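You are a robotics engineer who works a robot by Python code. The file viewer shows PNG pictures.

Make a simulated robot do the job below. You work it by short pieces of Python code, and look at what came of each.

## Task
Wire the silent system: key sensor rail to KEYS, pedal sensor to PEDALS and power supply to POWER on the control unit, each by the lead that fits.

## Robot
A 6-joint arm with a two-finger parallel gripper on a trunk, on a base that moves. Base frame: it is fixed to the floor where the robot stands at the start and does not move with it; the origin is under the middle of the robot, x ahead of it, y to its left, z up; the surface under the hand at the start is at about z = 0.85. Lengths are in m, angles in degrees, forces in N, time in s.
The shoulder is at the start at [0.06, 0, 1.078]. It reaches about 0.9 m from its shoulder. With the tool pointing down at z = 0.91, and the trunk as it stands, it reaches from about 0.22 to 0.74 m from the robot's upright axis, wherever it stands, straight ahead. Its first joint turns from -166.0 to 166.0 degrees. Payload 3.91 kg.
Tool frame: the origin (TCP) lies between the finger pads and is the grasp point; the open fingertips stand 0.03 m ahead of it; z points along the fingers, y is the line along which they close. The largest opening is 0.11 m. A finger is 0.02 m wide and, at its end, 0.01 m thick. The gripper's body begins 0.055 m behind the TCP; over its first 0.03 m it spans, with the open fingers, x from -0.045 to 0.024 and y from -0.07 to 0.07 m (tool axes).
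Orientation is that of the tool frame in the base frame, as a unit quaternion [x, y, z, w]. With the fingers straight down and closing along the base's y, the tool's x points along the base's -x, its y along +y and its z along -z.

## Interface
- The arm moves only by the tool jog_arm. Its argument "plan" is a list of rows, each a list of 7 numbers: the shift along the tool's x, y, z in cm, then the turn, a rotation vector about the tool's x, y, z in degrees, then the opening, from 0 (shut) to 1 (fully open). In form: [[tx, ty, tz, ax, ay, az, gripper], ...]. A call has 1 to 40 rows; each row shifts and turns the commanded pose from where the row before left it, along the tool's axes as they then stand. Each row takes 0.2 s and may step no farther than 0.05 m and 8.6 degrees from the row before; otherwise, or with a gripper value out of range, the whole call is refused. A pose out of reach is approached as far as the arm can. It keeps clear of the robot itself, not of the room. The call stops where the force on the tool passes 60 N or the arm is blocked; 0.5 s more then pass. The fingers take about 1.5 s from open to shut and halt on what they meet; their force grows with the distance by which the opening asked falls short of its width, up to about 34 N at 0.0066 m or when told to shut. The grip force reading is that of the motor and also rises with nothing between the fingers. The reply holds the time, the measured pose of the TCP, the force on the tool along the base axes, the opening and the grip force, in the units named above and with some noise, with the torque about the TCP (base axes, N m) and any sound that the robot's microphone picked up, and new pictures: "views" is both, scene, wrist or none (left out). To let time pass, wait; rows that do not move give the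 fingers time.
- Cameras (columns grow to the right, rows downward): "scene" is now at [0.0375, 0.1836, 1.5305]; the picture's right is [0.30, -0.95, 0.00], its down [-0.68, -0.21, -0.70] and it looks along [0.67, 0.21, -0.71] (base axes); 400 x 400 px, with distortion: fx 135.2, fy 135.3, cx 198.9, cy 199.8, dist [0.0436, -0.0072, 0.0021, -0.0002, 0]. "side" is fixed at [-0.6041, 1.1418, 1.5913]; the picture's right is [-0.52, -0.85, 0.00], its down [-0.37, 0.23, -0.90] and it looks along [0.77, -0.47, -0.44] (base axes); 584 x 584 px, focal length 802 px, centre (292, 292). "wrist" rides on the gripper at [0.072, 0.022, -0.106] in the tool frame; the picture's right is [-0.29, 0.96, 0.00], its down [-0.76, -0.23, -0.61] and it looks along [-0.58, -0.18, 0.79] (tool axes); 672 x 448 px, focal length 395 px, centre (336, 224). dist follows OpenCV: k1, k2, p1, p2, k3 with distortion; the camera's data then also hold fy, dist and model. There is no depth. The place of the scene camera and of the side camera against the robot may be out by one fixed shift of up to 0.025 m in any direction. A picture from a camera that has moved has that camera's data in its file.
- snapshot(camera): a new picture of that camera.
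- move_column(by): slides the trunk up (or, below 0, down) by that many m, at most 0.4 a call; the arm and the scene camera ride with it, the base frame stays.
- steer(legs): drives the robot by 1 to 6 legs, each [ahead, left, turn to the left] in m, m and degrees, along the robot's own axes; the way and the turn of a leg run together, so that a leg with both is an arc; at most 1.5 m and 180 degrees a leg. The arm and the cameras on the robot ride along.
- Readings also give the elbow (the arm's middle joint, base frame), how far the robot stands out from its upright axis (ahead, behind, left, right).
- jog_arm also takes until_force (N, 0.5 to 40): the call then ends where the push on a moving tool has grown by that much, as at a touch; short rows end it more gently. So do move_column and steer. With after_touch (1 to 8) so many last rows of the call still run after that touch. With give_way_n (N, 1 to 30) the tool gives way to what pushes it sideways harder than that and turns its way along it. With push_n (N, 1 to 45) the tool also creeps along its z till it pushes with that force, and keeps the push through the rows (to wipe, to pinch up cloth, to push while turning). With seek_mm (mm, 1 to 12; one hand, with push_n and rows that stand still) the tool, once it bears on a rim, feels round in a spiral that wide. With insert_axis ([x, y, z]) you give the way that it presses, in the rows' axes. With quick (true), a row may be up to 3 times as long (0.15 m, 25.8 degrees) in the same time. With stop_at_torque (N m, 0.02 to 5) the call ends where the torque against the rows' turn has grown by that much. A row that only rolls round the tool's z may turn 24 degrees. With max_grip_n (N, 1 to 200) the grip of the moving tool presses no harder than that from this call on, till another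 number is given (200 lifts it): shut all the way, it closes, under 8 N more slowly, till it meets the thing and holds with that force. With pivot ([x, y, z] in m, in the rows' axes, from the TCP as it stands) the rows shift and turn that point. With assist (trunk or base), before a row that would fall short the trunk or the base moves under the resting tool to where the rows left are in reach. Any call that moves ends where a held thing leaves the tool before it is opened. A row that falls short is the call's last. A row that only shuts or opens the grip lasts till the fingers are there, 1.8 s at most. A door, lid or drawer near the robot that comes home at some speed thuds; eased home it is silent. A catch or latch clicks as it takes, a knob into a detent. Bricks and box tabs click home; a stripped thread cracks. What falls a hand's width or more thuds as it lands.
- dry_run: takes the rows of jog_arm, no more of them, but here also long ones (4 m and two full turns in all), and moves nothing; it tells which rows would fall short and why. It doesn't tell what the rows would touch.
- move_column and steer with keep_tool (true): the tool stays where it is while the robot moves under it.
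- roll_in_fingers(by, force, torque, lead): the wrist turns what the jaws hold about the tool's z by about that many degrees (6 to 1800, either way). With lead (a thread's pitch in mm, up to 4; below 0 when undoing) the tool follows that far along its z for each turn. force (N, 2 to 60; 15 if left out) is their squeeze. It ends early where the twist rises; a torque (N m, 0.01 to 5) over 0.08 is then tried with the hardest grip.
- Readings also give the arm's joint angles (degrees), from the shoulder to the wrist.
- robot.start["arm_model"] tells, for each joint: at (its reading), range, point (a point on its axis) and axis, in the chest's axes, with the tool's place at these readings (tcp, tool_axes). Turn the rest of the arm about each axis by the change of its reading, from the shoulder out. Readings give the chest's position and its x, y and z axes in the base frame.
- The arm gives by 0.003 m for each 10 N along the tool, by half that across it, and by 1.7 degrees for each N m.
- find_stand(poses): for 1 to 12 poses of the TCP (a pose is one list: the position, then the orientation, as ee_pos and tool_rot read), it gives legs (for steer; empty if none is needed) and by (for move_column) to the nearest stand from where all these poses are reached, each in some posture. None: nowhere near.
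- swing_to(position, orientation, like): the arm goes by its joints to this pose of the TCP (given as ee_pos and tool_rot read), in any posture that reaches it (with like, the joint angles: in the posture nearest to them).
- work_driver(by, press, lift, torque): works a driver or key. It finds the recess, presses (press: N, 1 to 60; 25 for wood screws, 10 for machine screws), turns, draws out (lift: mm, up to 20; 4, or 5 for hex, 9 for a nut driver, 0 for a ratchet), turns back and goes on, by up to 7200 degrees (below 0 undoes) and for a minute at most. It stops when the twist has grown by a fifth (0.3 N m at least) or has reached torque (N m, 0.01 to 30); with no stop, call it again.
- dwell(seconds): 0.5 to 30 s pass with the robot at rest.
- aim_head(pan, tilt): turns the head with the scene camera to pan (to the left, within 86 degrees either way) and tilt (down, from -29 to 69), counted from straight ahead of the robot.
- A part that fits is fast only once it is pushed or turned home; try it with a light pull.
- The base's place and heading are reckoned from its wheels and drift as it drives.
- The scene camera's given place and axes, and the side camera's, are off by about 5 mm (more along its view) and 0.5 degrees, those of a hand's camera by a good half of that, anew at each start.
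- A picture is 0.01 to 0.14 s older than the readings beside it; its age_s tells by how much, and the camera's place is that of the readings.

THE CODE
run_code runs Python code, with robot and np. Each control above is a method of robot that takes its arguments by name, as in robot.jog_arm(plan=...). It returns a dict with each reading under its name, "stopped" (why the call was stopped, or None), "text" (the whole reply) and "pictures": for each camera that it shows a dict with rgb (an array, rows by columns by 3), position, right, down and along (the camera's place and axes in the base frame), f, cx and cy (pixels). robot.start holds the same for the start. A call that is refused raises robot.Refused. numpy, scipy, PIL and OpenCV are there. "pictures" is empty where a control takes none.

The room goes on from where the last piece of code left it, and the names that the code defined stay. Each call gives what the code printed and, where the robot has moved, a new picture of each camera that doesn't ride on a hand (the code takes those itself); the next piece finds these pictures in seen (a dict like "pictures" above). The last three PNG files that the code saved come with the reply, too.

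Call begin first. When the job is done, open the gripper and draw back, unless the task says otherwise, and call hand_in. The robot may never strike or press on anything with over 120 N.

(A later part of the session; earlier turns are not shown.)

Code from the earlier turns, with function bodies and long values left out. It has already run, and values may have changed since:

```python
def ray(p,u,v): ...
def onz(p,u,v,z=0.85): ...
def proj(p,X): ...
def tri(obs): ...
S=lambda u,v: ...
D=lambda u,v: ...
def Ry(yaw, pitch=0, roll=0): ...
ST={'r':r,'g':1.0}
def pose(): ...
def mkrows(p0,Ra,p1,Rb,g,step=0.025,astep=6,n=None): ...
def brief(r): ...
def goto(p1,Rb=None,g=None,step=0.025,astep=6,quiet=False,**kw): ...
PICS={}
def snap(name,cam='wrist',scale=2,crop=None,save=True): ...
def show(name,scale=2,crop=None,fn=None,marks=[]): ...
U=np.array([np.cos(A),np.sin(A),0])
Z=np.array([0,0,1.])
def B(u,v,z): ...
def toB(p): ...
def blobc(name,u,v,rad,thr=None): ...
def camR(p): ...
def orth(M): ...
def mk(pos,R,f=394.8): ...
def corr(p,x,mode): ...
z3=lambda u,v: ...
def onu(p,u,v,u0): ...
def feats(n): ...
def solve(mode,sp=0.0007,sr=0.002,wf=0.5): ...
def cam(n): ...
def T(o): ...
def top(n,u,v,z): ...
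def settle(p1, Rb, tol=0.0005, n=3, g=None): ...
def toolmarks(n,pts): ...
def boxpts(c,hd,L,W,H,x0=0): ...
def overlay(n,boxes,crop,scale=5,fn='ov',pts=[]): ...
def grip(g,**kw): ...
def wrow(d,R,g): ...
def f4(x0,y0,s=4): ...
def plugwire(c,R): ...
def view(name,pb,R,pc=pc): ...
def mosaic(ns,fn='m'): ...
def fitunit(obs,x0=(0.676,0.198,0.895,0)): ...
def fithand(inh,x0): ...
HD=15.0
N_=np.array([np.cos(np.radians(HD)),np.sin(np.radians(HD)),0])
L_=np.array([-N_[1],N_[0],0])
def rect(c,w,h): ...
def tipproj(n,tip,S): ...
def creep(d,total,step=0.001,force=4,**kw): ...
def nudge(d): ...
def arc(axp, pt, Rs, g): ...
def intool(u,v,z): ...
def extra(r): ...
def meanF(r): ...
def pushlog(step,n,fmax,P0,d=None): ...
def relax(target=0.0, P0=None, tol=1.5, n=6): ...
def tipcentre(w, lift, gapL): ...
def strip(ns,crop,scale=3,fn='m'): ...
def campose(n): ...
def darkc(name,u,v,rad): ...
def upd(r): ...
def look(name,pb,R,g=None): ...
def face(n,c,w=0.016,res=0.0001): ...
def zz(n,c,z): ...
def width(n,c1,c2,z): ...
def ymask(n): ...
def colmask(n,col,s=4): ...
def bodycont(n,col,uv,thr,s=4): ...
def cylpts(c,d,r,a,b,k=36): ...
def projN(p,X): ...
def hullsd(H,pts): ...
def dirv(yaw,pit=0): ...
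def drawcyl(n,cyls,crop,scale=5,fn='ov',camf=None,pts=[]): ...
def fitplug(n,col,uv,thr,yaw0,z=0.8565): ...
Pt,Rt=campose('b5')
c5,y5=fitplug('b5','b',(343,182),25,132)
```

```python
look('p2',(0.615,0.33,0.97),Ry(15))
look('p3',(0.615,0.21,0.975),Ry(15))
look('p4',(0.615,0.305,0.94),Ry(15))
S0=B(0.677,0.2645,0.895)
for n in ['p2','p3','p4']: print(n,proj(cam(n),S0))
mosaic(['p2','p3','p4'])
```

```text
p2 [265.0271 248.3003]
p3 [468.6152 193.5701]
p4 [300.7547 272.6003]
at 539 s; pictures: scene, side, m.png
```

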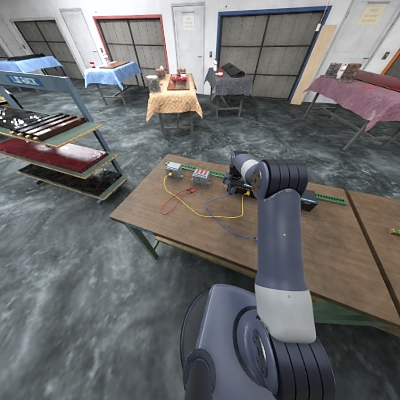

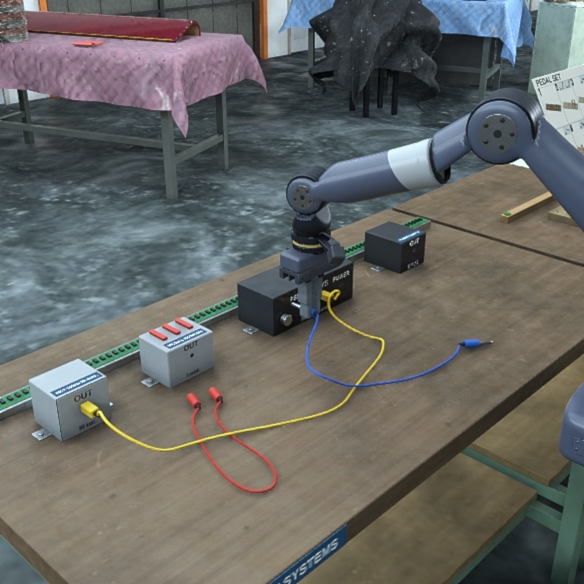

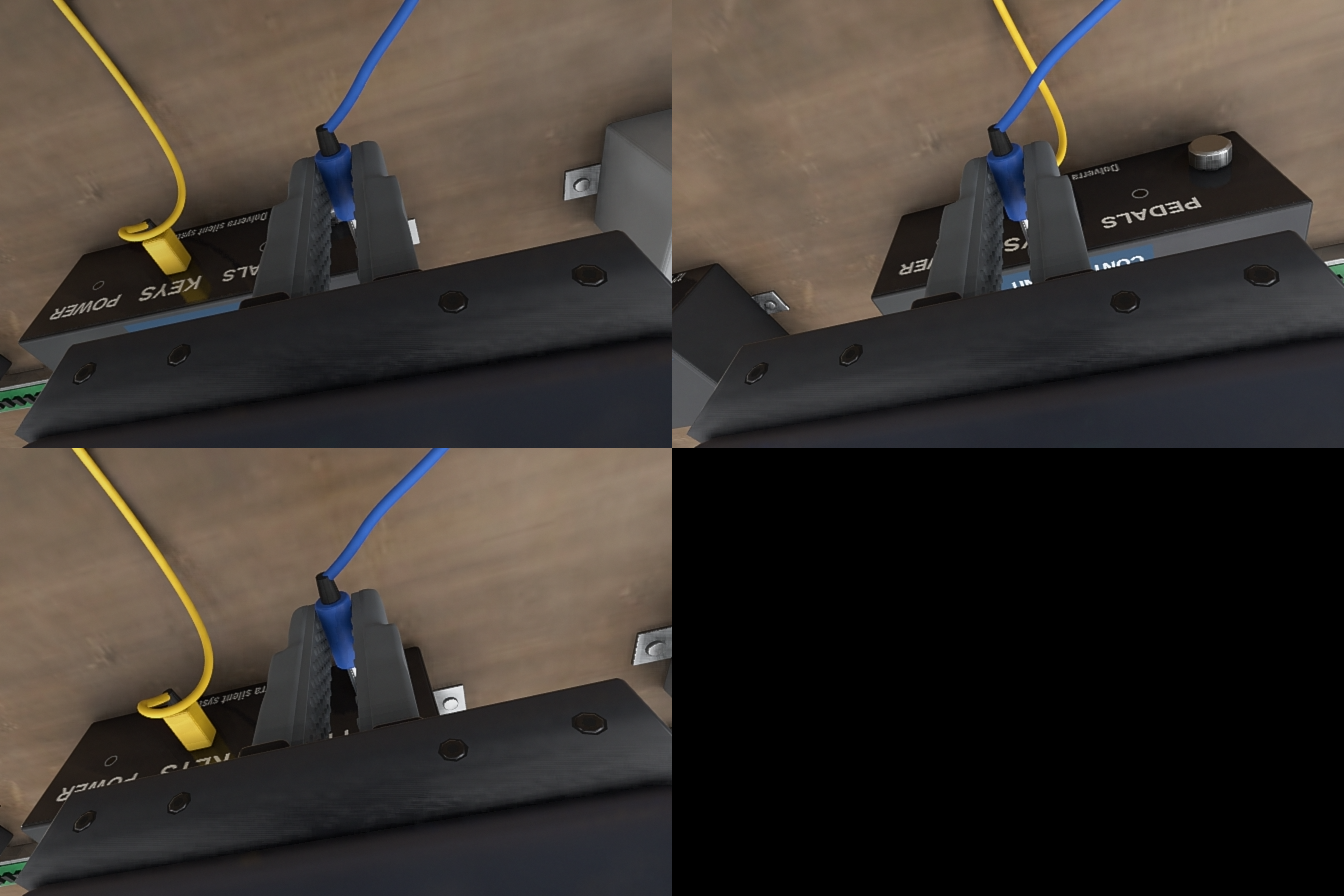

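```python
obs=[('p3','ped',blobc('p3',468.6,193.6,12)),('p2','pow',blobc('p2',98,285,10)),('p4','pow',blobc('p4',111,313,11)),('w0','ped',blobc('w0',397,221.5,12)),('w0','pow',blobc('w0',227,260,10))]
x=fitunit(obs)
Sped=B(x[0]-0.059*np.sin(x[3]),x[1]+0.059*np.cos(x[3]),x[2]); print(toB(Sped))
print(T([('p3',*obs[0][2]),('w0',*obs[3][2])]))
tipB=np.array([-0.0024-0.014-0.029,0,0.0238])
Ri=Ry(HD)
Pp=Sped-0.007*N_-Ri@tipB
print(toB(Pp))
goto(B(0.612,0.27,0.935),Ri,step=0.008,quiet=True)
goto(Pp,Ri,step=0.004,until_force=4,quiet=True); settle(Pp,Ri)
snap('q1',save=False); tipproj('q1',tipB,Sped)
Pt,Rt=campose('q1'); dd=-Rt[:,0]; cb=Pt+Rt@np.array([-0.0024,0,0.0238])
drawcyl('q1',[cylpts(cb,dd,0.0068,-0.014,0.014),cylpts(cb,dd,0.003175,0.014,0.043),cylpts(Sped,N_,0.0036,0,0.0001)],(280,110,420,300),5)
show('q1',2)
```

```text
KEYS [0.6773 0.2054 0.8941] yaw -0.7399172843910414 [ 0.1  0.7  0.2  1.4 -0.8  0.1 -0.4 -0.8  1.1 -1.5 -0.5]
[0.6781 0.2644 0.8941]
(array([0.6779, 0.2645, 0.8945]), [0.0005, 0.0005])
[0.6257 0.2649 0.9179]
at [0.6243 0.2643 0.918 ] err mm [-1.4 -0.6  0.1] ang [ 0.03 -0.23  0.17] F [-0.1, -0.2, -0.3] w 0.0126
tip rel socket (along,left,up) mm: cam-based [-7.5 -1.4  0.3]  ee-based [-8.3 -0.5  0.3]
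at 546 s; pictures: scene, side, ov.png, q1.png
```

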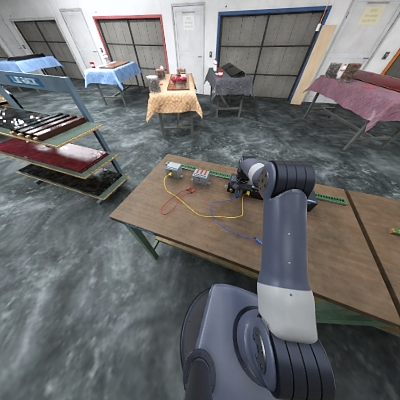

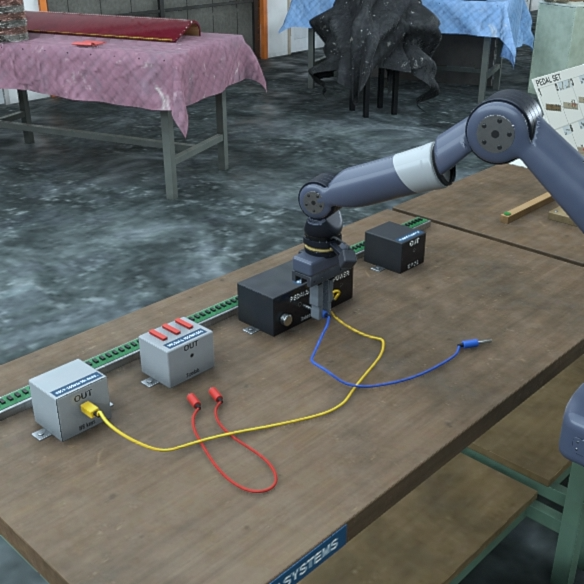

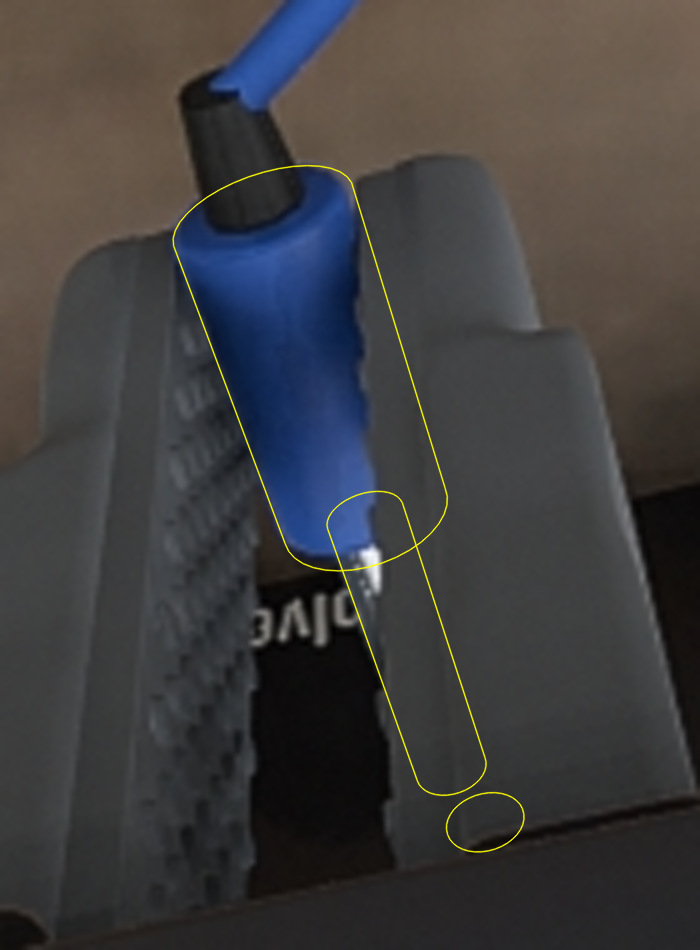

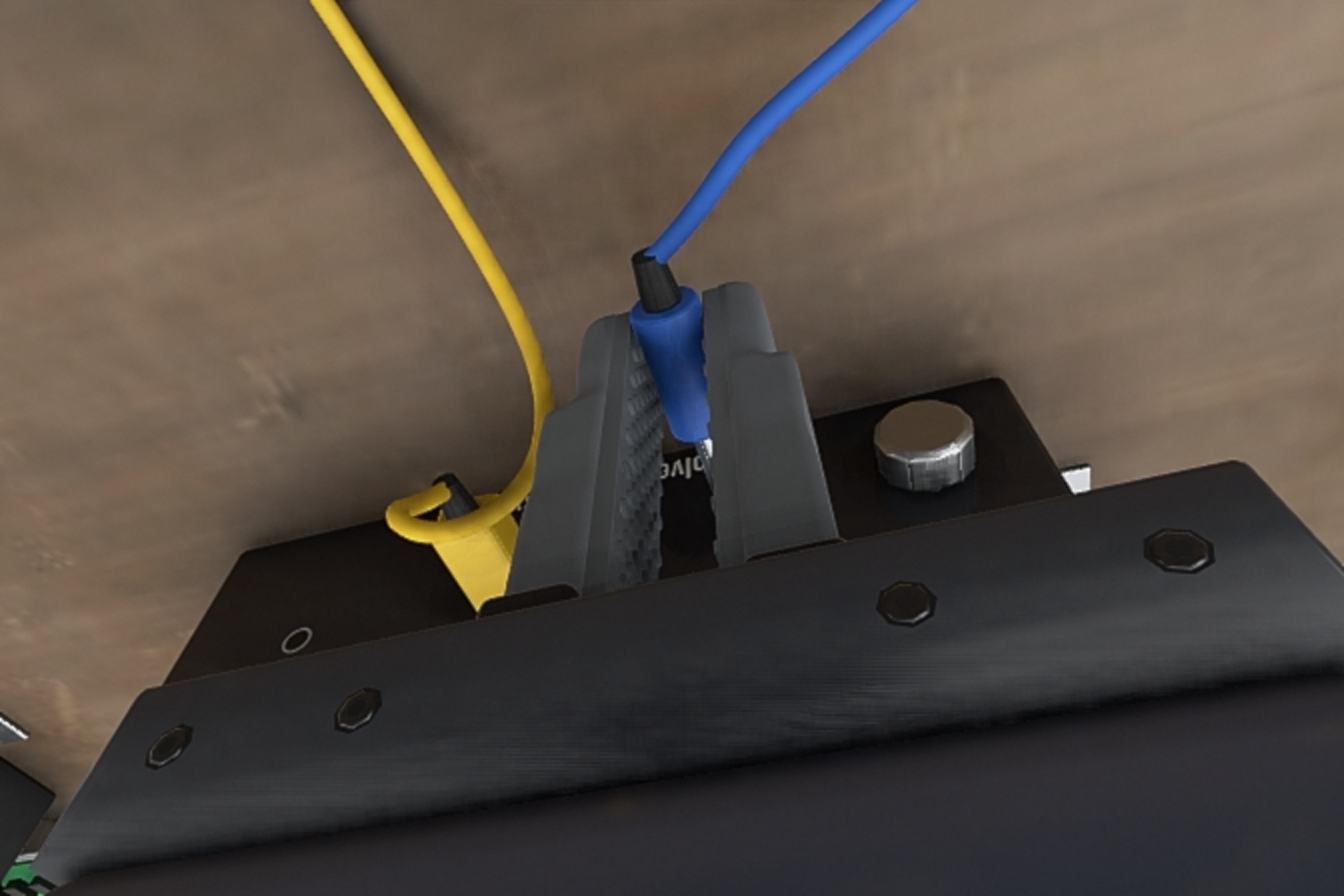

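```python
Spow=B(x[0]+0.0592*np.sin(x[3]),x[1]-0.0592*np.cos(x[3]),x[2])
def refcheck(n,Sref,tip,S,rad=12,dark=False):
    uv0=proj(cam(n),Sref); uv=(darkc if dark else blobc)(n,*uv0,rad)
    X=onz(cam(n),*uv,Sref[2]); e=X-Sref
    X2=onu(cam(n),*uv,Sref@U); e2=X2-Sref
    Pt,Rt=campose(n); d=Pt+Rt@tip-(S+e); d2=Pt+Rt@tip-(S+e2)
    print(n,'ref resid px',np.round(np.array(uv)-uv0,1),'tip rel (z known)',np.round(1000*np.array([d@N_,d@L_,d[2]]),1),'(u known)',np.round(1000*np.array([d2@N_,d2@L_,d2[2]]),1))
    return d
d=refcheck('q1',Spow,tipB,Sped)
nudge(L_*0.0008+N_*0.003); upd(robot.dwell(seconds=0.6)); snap('q2',save=False); tipproj('q2',tipB,Sped); d=refcheck('q2',Spow,tipB,Sped)
```

```text
q1 ref resid px [-1.  -0.5] tip rel (z known) [-7.  -1.1  0.3] (u known) [-7.5 -0.5  0.8]
tip rel socket (along,left,up) mm: cam-based [-5.6 -0.3  0.4]  ee-based [-4.3 -1.1  0.1]
q2 ref resid px [-1.4 -1.8] tip rel (z known) [-4.2 -0.3  0.4] (u known) [-5.6  1.2  1.8]
at 547 s; pictures: scene, side
```

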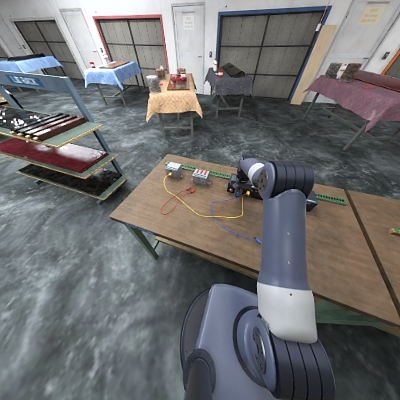

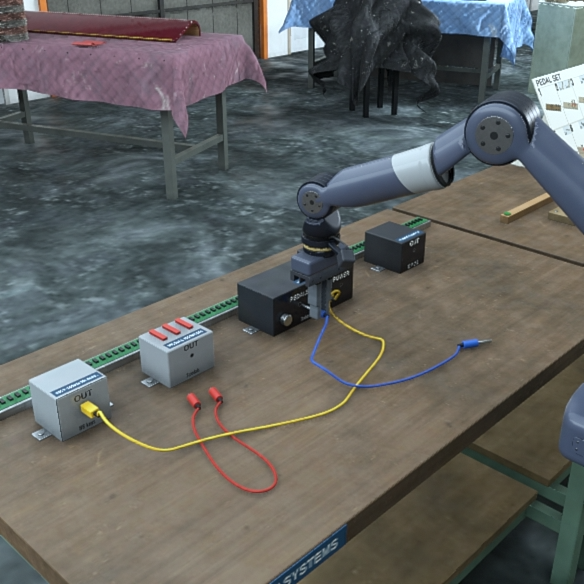

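```python
P0=Sped-Ri@tipB   # TCP when the tip is at the face
r=creep(N_,0.012,step=0.001,force=3)
D_=pose()[0]-P0; print(np.round(1000*np.array([D_@N_,D_@L_,D_[2]]),1), np.round([meanF(r)@N_,meanF(r)@L_,meanF(r)[2]],1))
snap('q3',save=False); tipproj('q3',tipB,Sped); refcheck('q3',Spow,tipB,Sped)
strip(['q2','q3'],(280,110,420,300),4)
```

```text
stopped: stopped in row 8: the force on the tool changed by as much a
t 549.4 p [0.5406 0.4254 0.9181] yaw/roll/pitch [15.3 -0.2  0.3] F [-1.8, 0.6, 1.2] T [0.02, -0.01, 0.06] w 0.0126 gf 25.0 stop None
   > mean force: [-1.71, 0.81, 0.36]
[1.9 0.7 0.2] [-1.4  1.2  0.4]
tip rel socket (along,left,up) mm: cam-based [ 0.3 -0.1  0.1]  ee-based [2.1 0.8 0.5]
q3 ref resid px [-1.4 -1.8] tip rel (z known) [ 1.7 -0.2  0.1] (u known) [0.3 1.4 1.6]
at 549 s; pictures: scene, side, m.png
```

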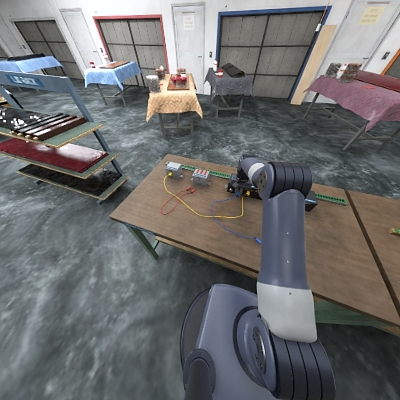

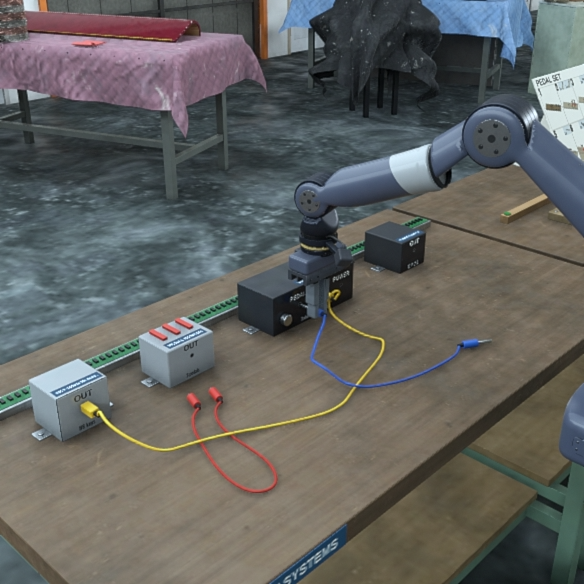

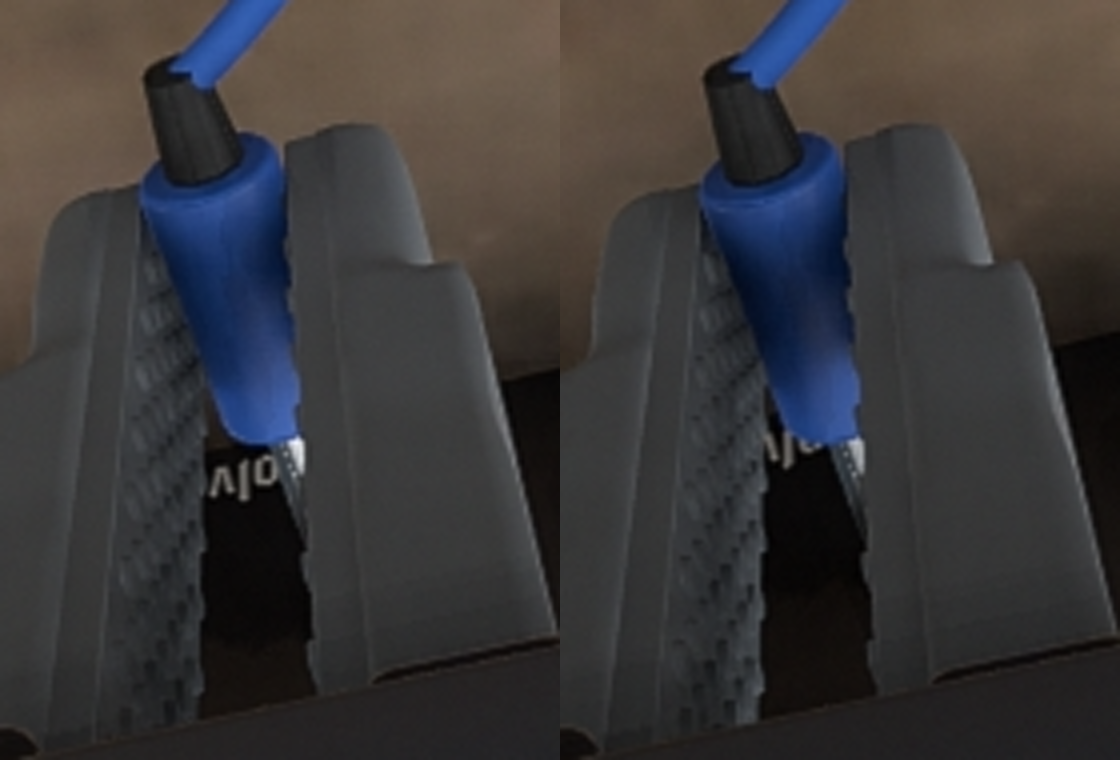

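```python
def feed(step,n,fmax,P0,k=0.00015,dead=0.5,verbose=True):
    # feed along N_, yielding to side forces
    r=upd(robot.dwell(seconds=0.6)); F=meanF(r)
    for i in range(n):
        P,R=pose(); side=np.zeros(3)
        for e in (L_,Z):
            f=F@e
            if abs(f)>dead: side+=e*np.clip(f*k,-0.0005,0.0005)
        r=upd(robot.jog_arm(plan=[wrow(N_*step+side,R,ST['g'])]+[wrow(0*N_,R,ST['g'])]*4)); extra(r)
        F=meanF(r); D_=pose()[0]-P0
        print('pos mm',np.round(1000*np.array([D_@N_,D_@L_,D_[2]]),1),'F',np.round([F@N_,F@L_,F[2]],1),'T',r['wrist_torque'],'w',r['grip_width'])
        if abs(F@N_)>fmax or r['stopped']: break
nudge(L_*0.0004)
feed(0.0008,8,6,P0)
snap('q4',save=False); strip(['q3','q4'],(280,110,420,300),4)
```

```text
pos mm [1.9 0.6 0.2] F [-1.5  0.9  0.7] T [0.02, 0.0, 0.06] w 0.0126
pos mm [2.2 0.6 0.4] F [-3.2  1.2  1. ] T [0.02, 0.01, 0.03] w 0.0126
pos mm [ 3.6  0.7 -0.6] F [-1.3 -0.3  1.4] T [0.01, -0.05, -0.05] w 0.0126
pos mm [ 3.8  0.5 -0.7] F [-0.9  0.6  2.4] T [0.02, -0.1, -0.01] w 0.0126
pos mm [5.2 0.1 0.7] F [-0.5  0.6  1.1] T [0.04, 0.0, 0.0] w 0.0126
pos mm [ 6.1 -0.6  0.7] F [0.4 0.4 0.5] T [0.01, -0.01, 0.04] w 0.0126
pos mm [ 6.1 -0.6  0.7] F [0.1 0.3 0.2] T [0.03, -0.02, 0.02] w 0.0126
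pos mm [7.3 0.7 1.1] F [-0.   0.6 -0.1] T [0.05, -0.02, 0.0] w 0.0126
at 559 s; pictures: scene, side, m.png
```

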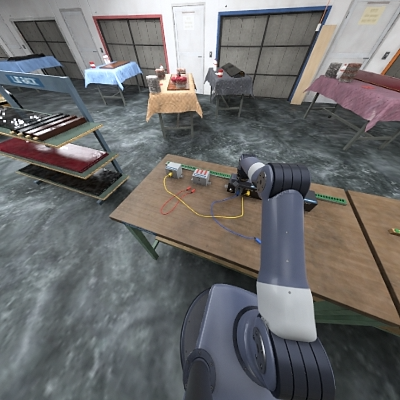

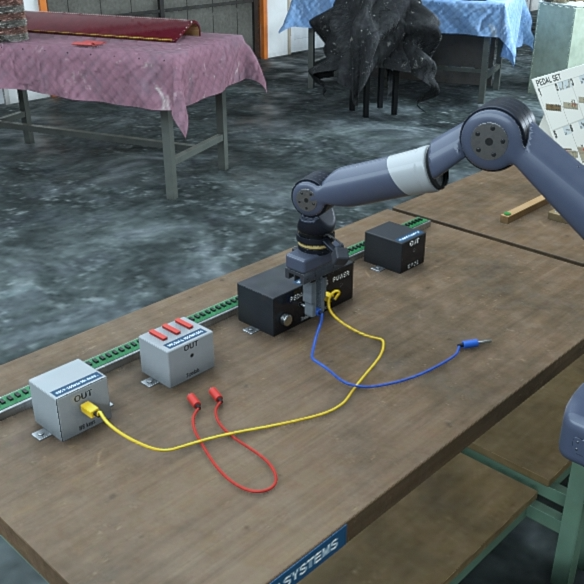

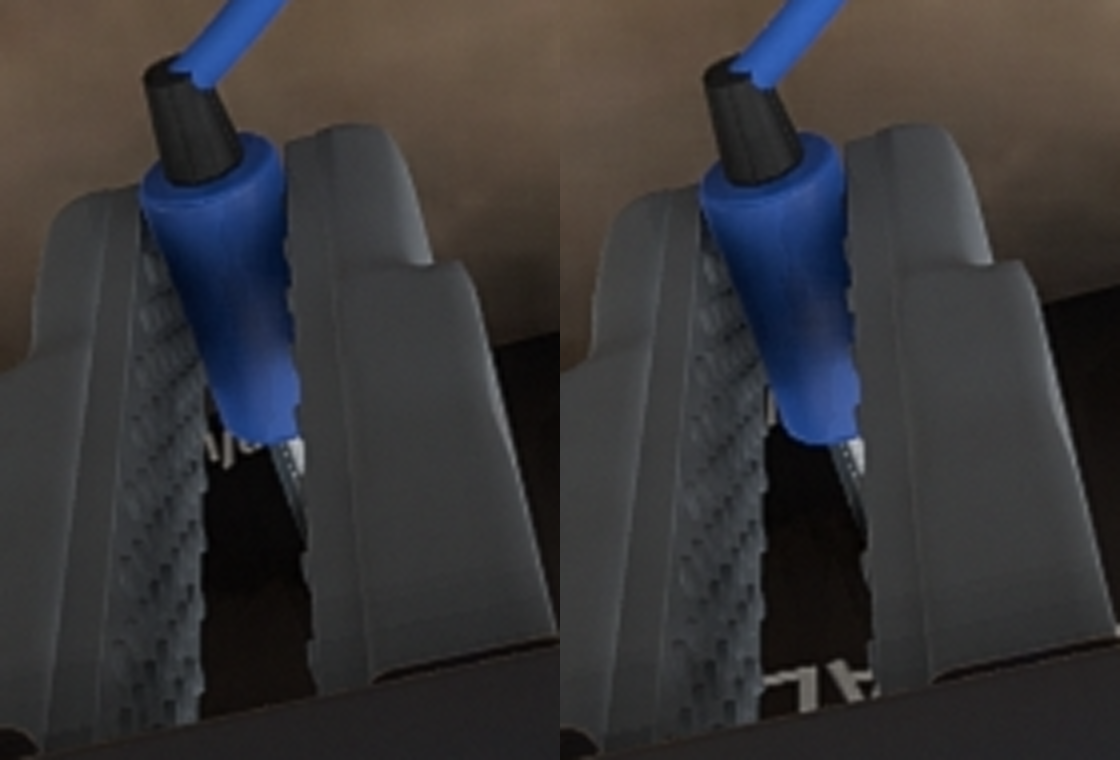

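```python
feed(0.002,10,9,P0)
snap('q5',save=False); strip(['q4','q5'],(280,110,420,300),4)
```

```text
pos mm [9.1 1.  0.8] F [-1.6 -0.2  0.4] T [0.03, 0.01, -0.01] w 0.0126
pos mm [9.3 1.2 2. ] F [-3.3 -0.6  0.5] T [-0.02, 0.1, -0.05] w 0.0126
pos mm [12.2  0.8  2. ] F [-3.  -0.2  0.4] T [-0.01, 0.06, 0.0] w 0.0126
pos mm [13.9  0.5  1.7] F [-2.9 -0.4  2.2] T [0.01, -0.03, 0.03] w 0.0126
pos mm [16.4 -0.4  0.5] F [-3.6 -0.5  0.7] T [-0.03, 0.04, -0.01] w 0.0126
pos mm [17.2 -0.3  0.9] F [-5.5 -0.7  1. ] T [-0.01, 0.04, -0.04] w 0.0126
pos mm [18.4 -0.3  1.8] F [-8.   0.2  1.1] T [-0.05, 0.15, -0.02] w 0.0126
pos mm [18.5  1.3  1.3] F [-10.8  -0.3   1.2] T [-0.07, 0.18, -0.03] w 0.0126
at 569 s; pictures: scene, side, m.png
```

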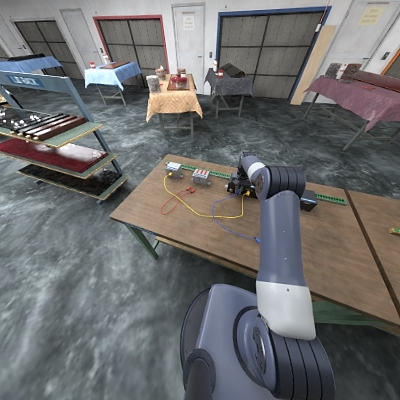

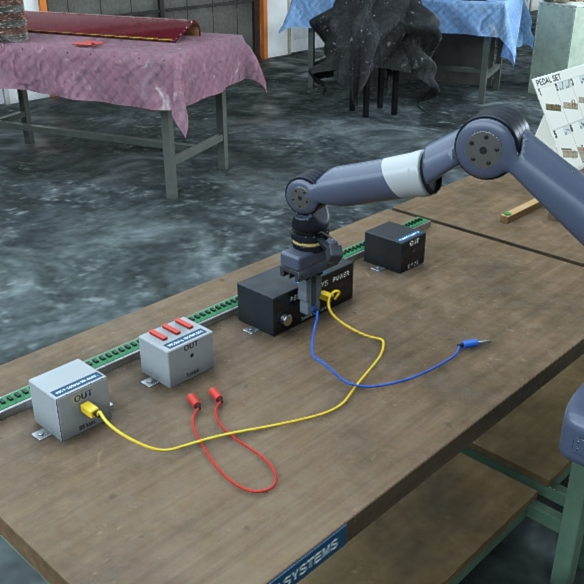

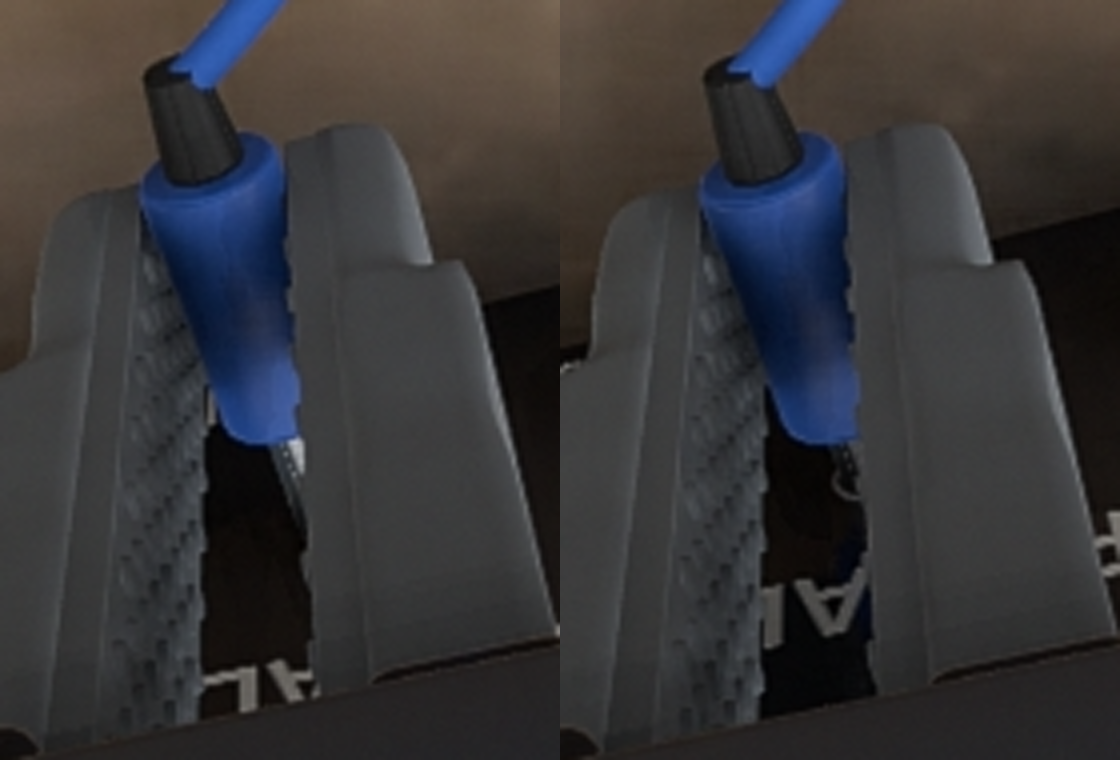

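```python
feed(0.0015,12,19,P0)
snap('q6',save=False); strip(['q5','q6'],(280,110,420,300),4)
```

```text
pos mm [22.5  1.   2. ] F [-9.2 -0.3  1.5] T [-0.03, 0.12, -0.05] w 0.0126
pos mm [23.2  0.7  2.6] F [-9.1 -0.4 -0. ] T [-0.07, 0.22, -0.03] w 0.0126
pos mm [23.6  0.8  2.5] F [-8.9  0.  -0.2] T [-0.06, 0.22, -0.05] w 0.0126
pos mm [26.1  1.   1.8] F [-8.9 -0.2  0.4] T [-0.04, 0.21, 0.03] w 0.0126
pos mm [28.1  1.   0.9] F [-9.1 -0.   1. ] T [-0.1, 0.19, -0.03] w 0.0126
   !! 575.9 heard: snap
   > heard: snap
pos mm [29.9  1.9  1.9] F [-8.9 -0.3 -0.6] T [-0.05, 0.2, 0.0] w 0.0126
pos mm [29.7  0.3  1.6] F [-10.9  -0.1  -0.4] T [-0.04, 0.22, -0.04] w 0.0126
pos mm [29.8  0.3  1.6] F [-14.7   0.7   0.2] T [-0.04, 0.24, -0.05] w 0.0126
pos mm [30.1  0.3  1.5] F [-19.1  -0.6   2.3] T [-0.13, 0.35, -0.05] w 0.0126
at 579 s; pictures: scene, side, m.png
```

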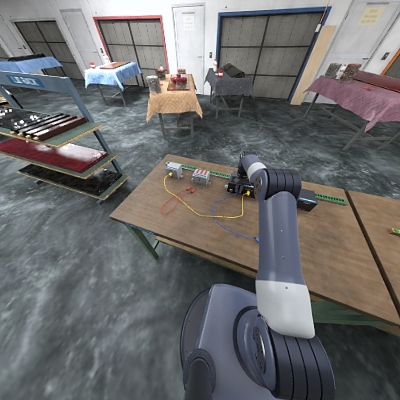

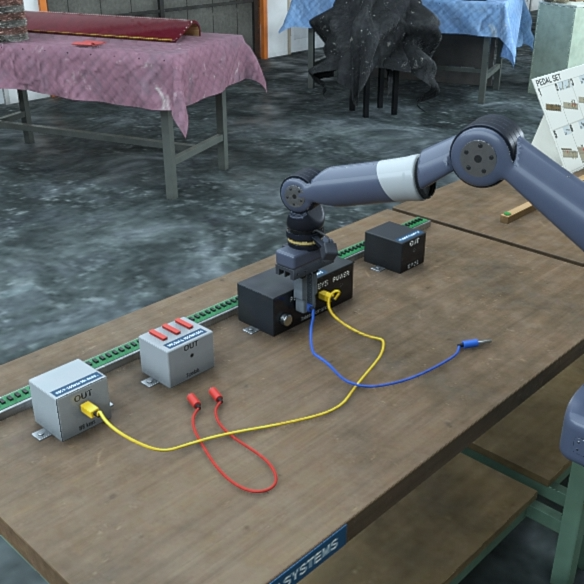

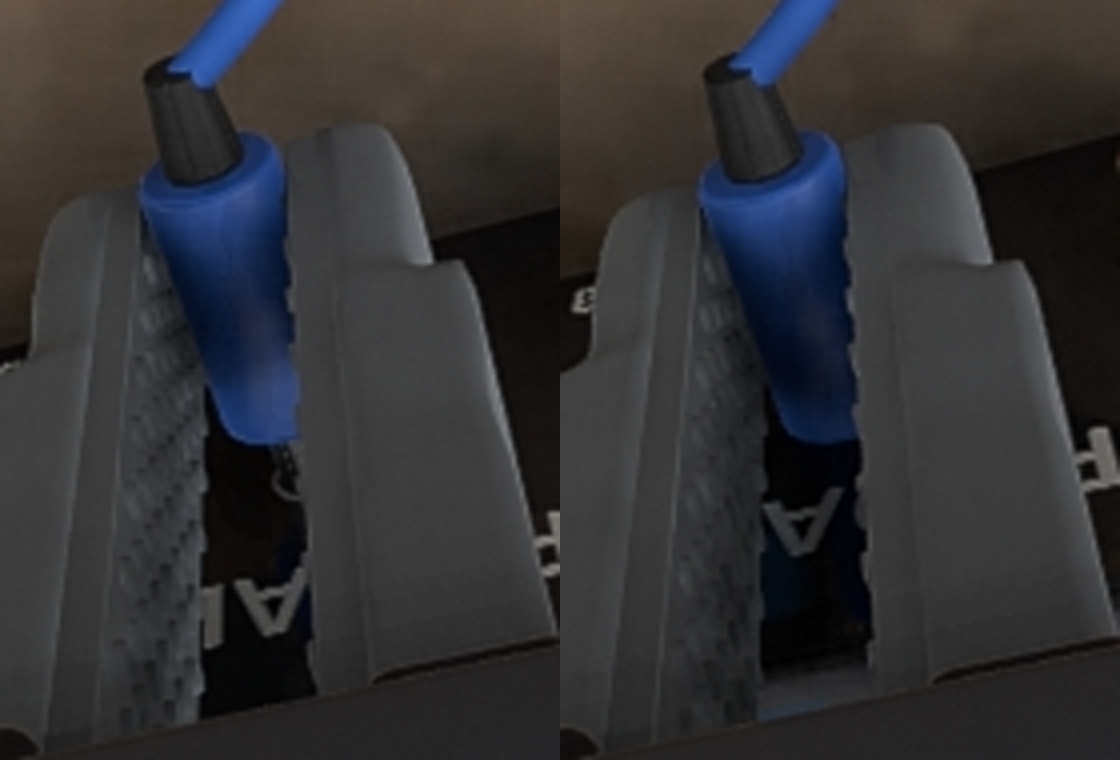

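```python
relax(0,P0); relax(3,P0,tol=1.0); relax(-13,P0,tol=2); relax(-1,P0,tol=1.2)
grip(0.24)
P,R=pose(); goto(P+Z*0.06-N_*0.003,Ri,step=0.008,until_force=5)
goto(B(0.655,0.27,0.99),Ry(40),g=0.6,quiet=True)
look('g1',(0.675,0.285,0.985),Ry(105),g=0.8)
show('g1',2)
snap('sd','side',scale=2,crop=(150,150,584,450))
```

```text
axial F -0.4 pos [28.9  0.4  1.1]
axial F 2.8 pos [28.7  0.4  1. ]
axial F -11.4 pos [29.1  0.4  1.4]
axial F -0.4 pos [28.9  0.4  1.2]
t 592.6 p [0.5685 0.431  0.9186] yaw/roll/pitch [15.4  0.  -0.2] F [-0.6, 0.8, -0.3] T [0.01, -0.01, 0.0] w 0.0262 gf 0.1 stop None
   > mean force: [-0.83, 0.76, 0.04]
   > joints allow a turn about the tool's z of: [150.0, -180.0]
t 595.5 p [0.5642 0.4313 0.9802] yaw/roll/pitch [14.9  0.1  0.5] F [0.0, -0.5, 0.5] T [-0.05, 0.0, 0.02] w 0.0262 gf 0.1 stop None
   > joints allow a turn about the tool's z of: [150.0, -180.0]
at 600 s; pictures: scene, side, g1.png, sd.png
```

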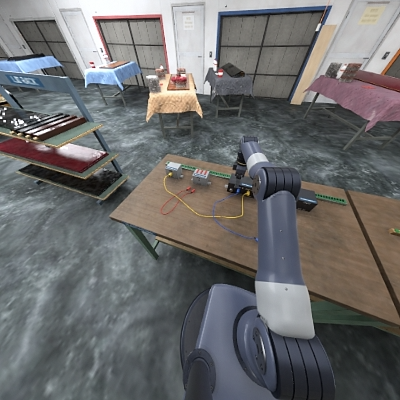

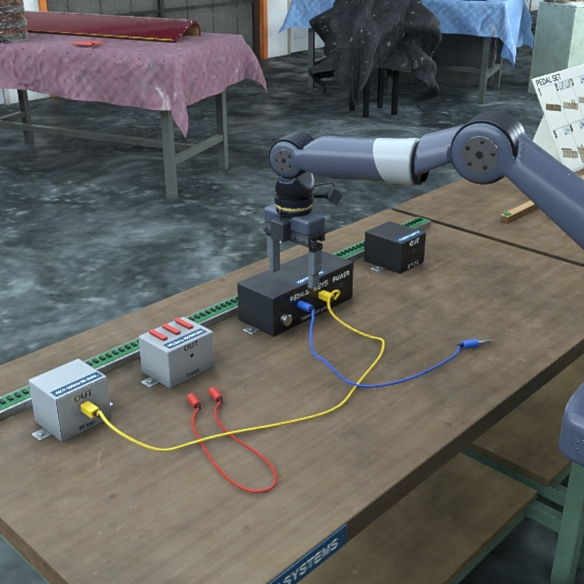

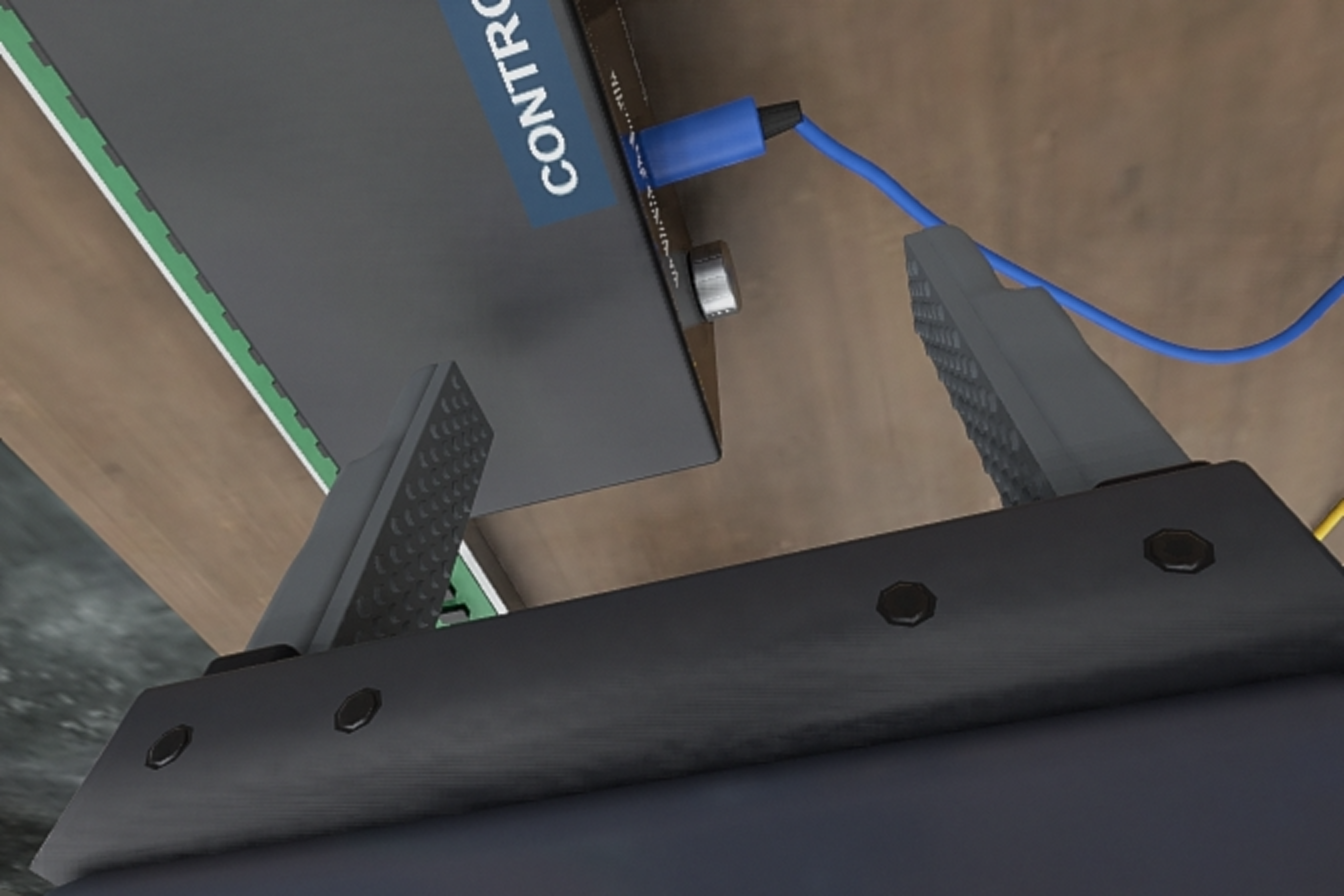

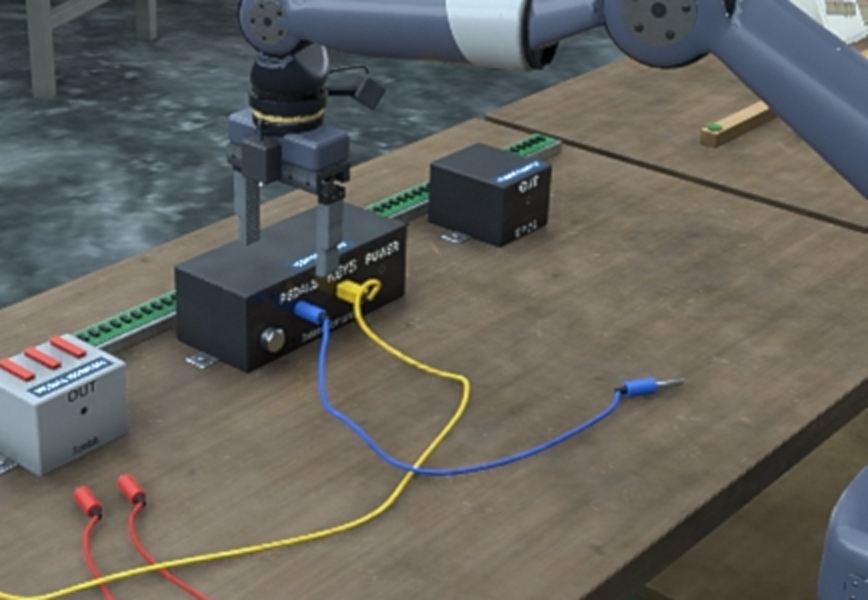

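```python
goto(B(0.56,0.28,1.03),Ry(0),g=0.4,quiet=True,astep=8)
r=upd(robot.steer(legs=[[0,0.25,0]])); brief(r); print([l for l in r['text'].split('\n') if l.startswith('robot x')])
look('r1',(0.58,0.56,0.98),Ry(-3),g=0.4)
look('r2',(0.60,0.55,0.94),Ry(-3),g=0.4)
mosaic(['r1','r2']); show('r2',2)
```

```text
t 604.8 p [0.4015 0.6581 1.0301] yaw/roll/pitch [-0.1  0.2 -0. ] F [0.2, 0.0, -0.8] T [-0.01, 0.01, 0.01] w 0.0436 gf 0.1 stop None
['robot x, y, heading: [-0.1099, 0.336, 15.0]']
at 608 s; pictures: scene, side, m.png, r2.png
```

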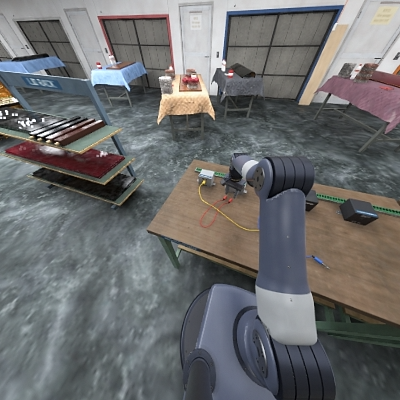

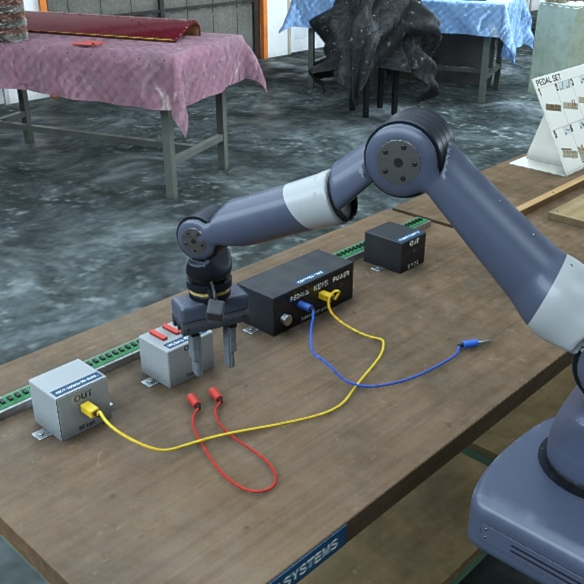

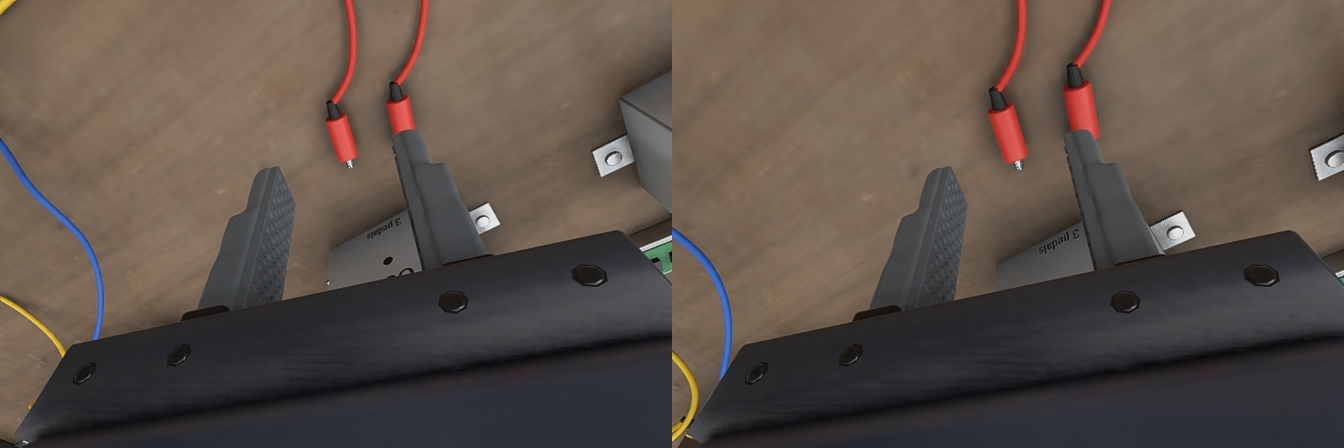

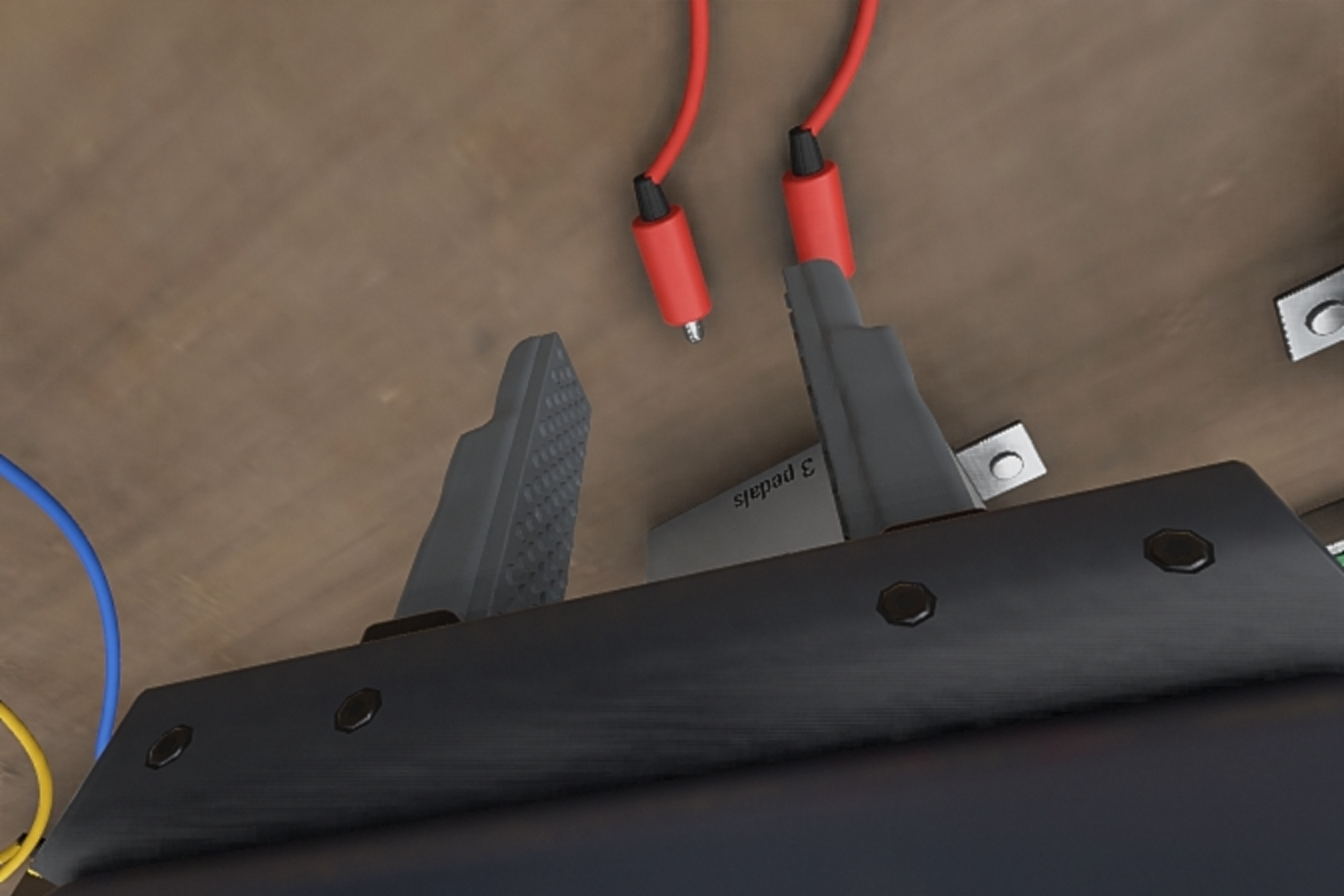

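```python
fitplug('r1','r',(341,138),70,-3); c,y=fitplug('r2','r',(336,135),70,-3)
def pick(c,y,col,thr,back=0.003,g=0.26,gf=28,zg=0.8808,name='k'):
    d=dirv(y); Rg=Ry(y); Pg=c-back*d; Pg[2]=0.90
    goto(Pg,Rg,g=g,step=0.01,quiet=True); upd(robot.dwell(seconds=0.6))
    snap(name+'a',save=False); c4,y4=fitplug(name+'a',col,proj(cam(name+'a'),c),thr,y)
    if np.linalg.norm(c4-c)>0.004: print('moved?'); return None
    Pg=c4-back*d; Pg[2]=zg
    goto(Pg,Rg,step=0.004,until_force=4,quiet=True); r=upd(robot.dwell(seconds=0.6)); brief(r)
    snap(name+'b',save=False); c5,y5=fitplug(name+'b',col,proj(cam(name+'b'),c4),thr,y)
    Pt,Rt=campose(name+'b'); it=Rt.T@(c5-Pt); print('in tool',it)
    grip(0.0,max_grip_n=gf); r=upd(robot.dwell(seconds=0.5)); z0=pose()[0][2]
    snap(name+'c',save=False)
    P,R=pose(); goto(P+Z*0.025,Rg,step=0.006,quiet=True); r=upd(robot.dwell(seconds=0.6)); brief(r); snap(name+'d',save=False)
    strip([name+'b',name+'c',name+'d'],(280,100,420,290),3)
    return it,z0
out=pick(c,y,'r',70,name='r3',gf=20)
P,R=pose()
for Pt_,Rt_ in [(B(0.52,0.48,1.42),Ry(0)),(B(0.55,0.48,1.42),Ry(10,45)),(B(0.55,0.48,1.45),Ry(10,80))]:
    print(robot.dry_run(plan=mkrows(P,R,Pt_,Rt_,0,n=20))['text'][:600]); print()
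```

```text
r1 centre [0.6048 0.5434 0.8565] yaw -3.2 dia 13.4 len 25.8 mad 0.09
r2 centre [0.6056 0.5445 0.8565] yaw -3.1 dia 13.3 len 26.1 mad 0.1
r3a centre [0.605  0.5449 0.8565] yaw -3.3 dia 13.1 len 26.3 mad 0.11
t 612.2 p [0.433  0.6868 0.8799] yaw/roll/pitch [-3.   0.1  0.1] F [0.3, -0.5, 0.2] T [-0.04, 0.03, 0.02] w 0.0289 gf 0.1 stop None
   > mean force: [-0.09, 0.07, -0.08]
r3b centre [0.6057 0.5443 0.8565] yaw -3.8 dia 12.6 len 27.0 mad 0.36
in tool [-0.0048 -0.0001  0.0256]
t 613.8 p [0.4332 0.6873 0.88  ] yaw/roll/pitch [-3.1  0.2 -0.2] F [0.0, -0.3, 0.6] T [-0.01, 0.02, 0.03] w 0.0121 gf 19.4 stop None
   > mean force: [0.17, 0.06, 0.04]
   > joints allow a turn about the tool's z of: [130.0, -210.0]
t 616.2 p [0.4344 0.6865 0.906 ] yaw/roll/pitch [-3.1 -0.3  0. ] F [0.0, -0.3, 0.1] T [0.0, -0.01, 0.0] w 0.0121 gf 19.9 stop None
   > mean force: [-0.24, 0.06, 0.01]
would fall short: row 16, 17, 18, 19, 20 (row 16: joint 5 at its end (1 is at the shoulder); short by 0.018 m and 0.0 degrees; no clear posture reaches the last pose from here; it does with the tool turned by [21.0, -21.0, 0.0] degrees about the base axes; with assist the robot looks for a place from which the rows are in reach)

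every row is in reach

every row is in reach
at 616 s; pictures: scene, side, m.png
```

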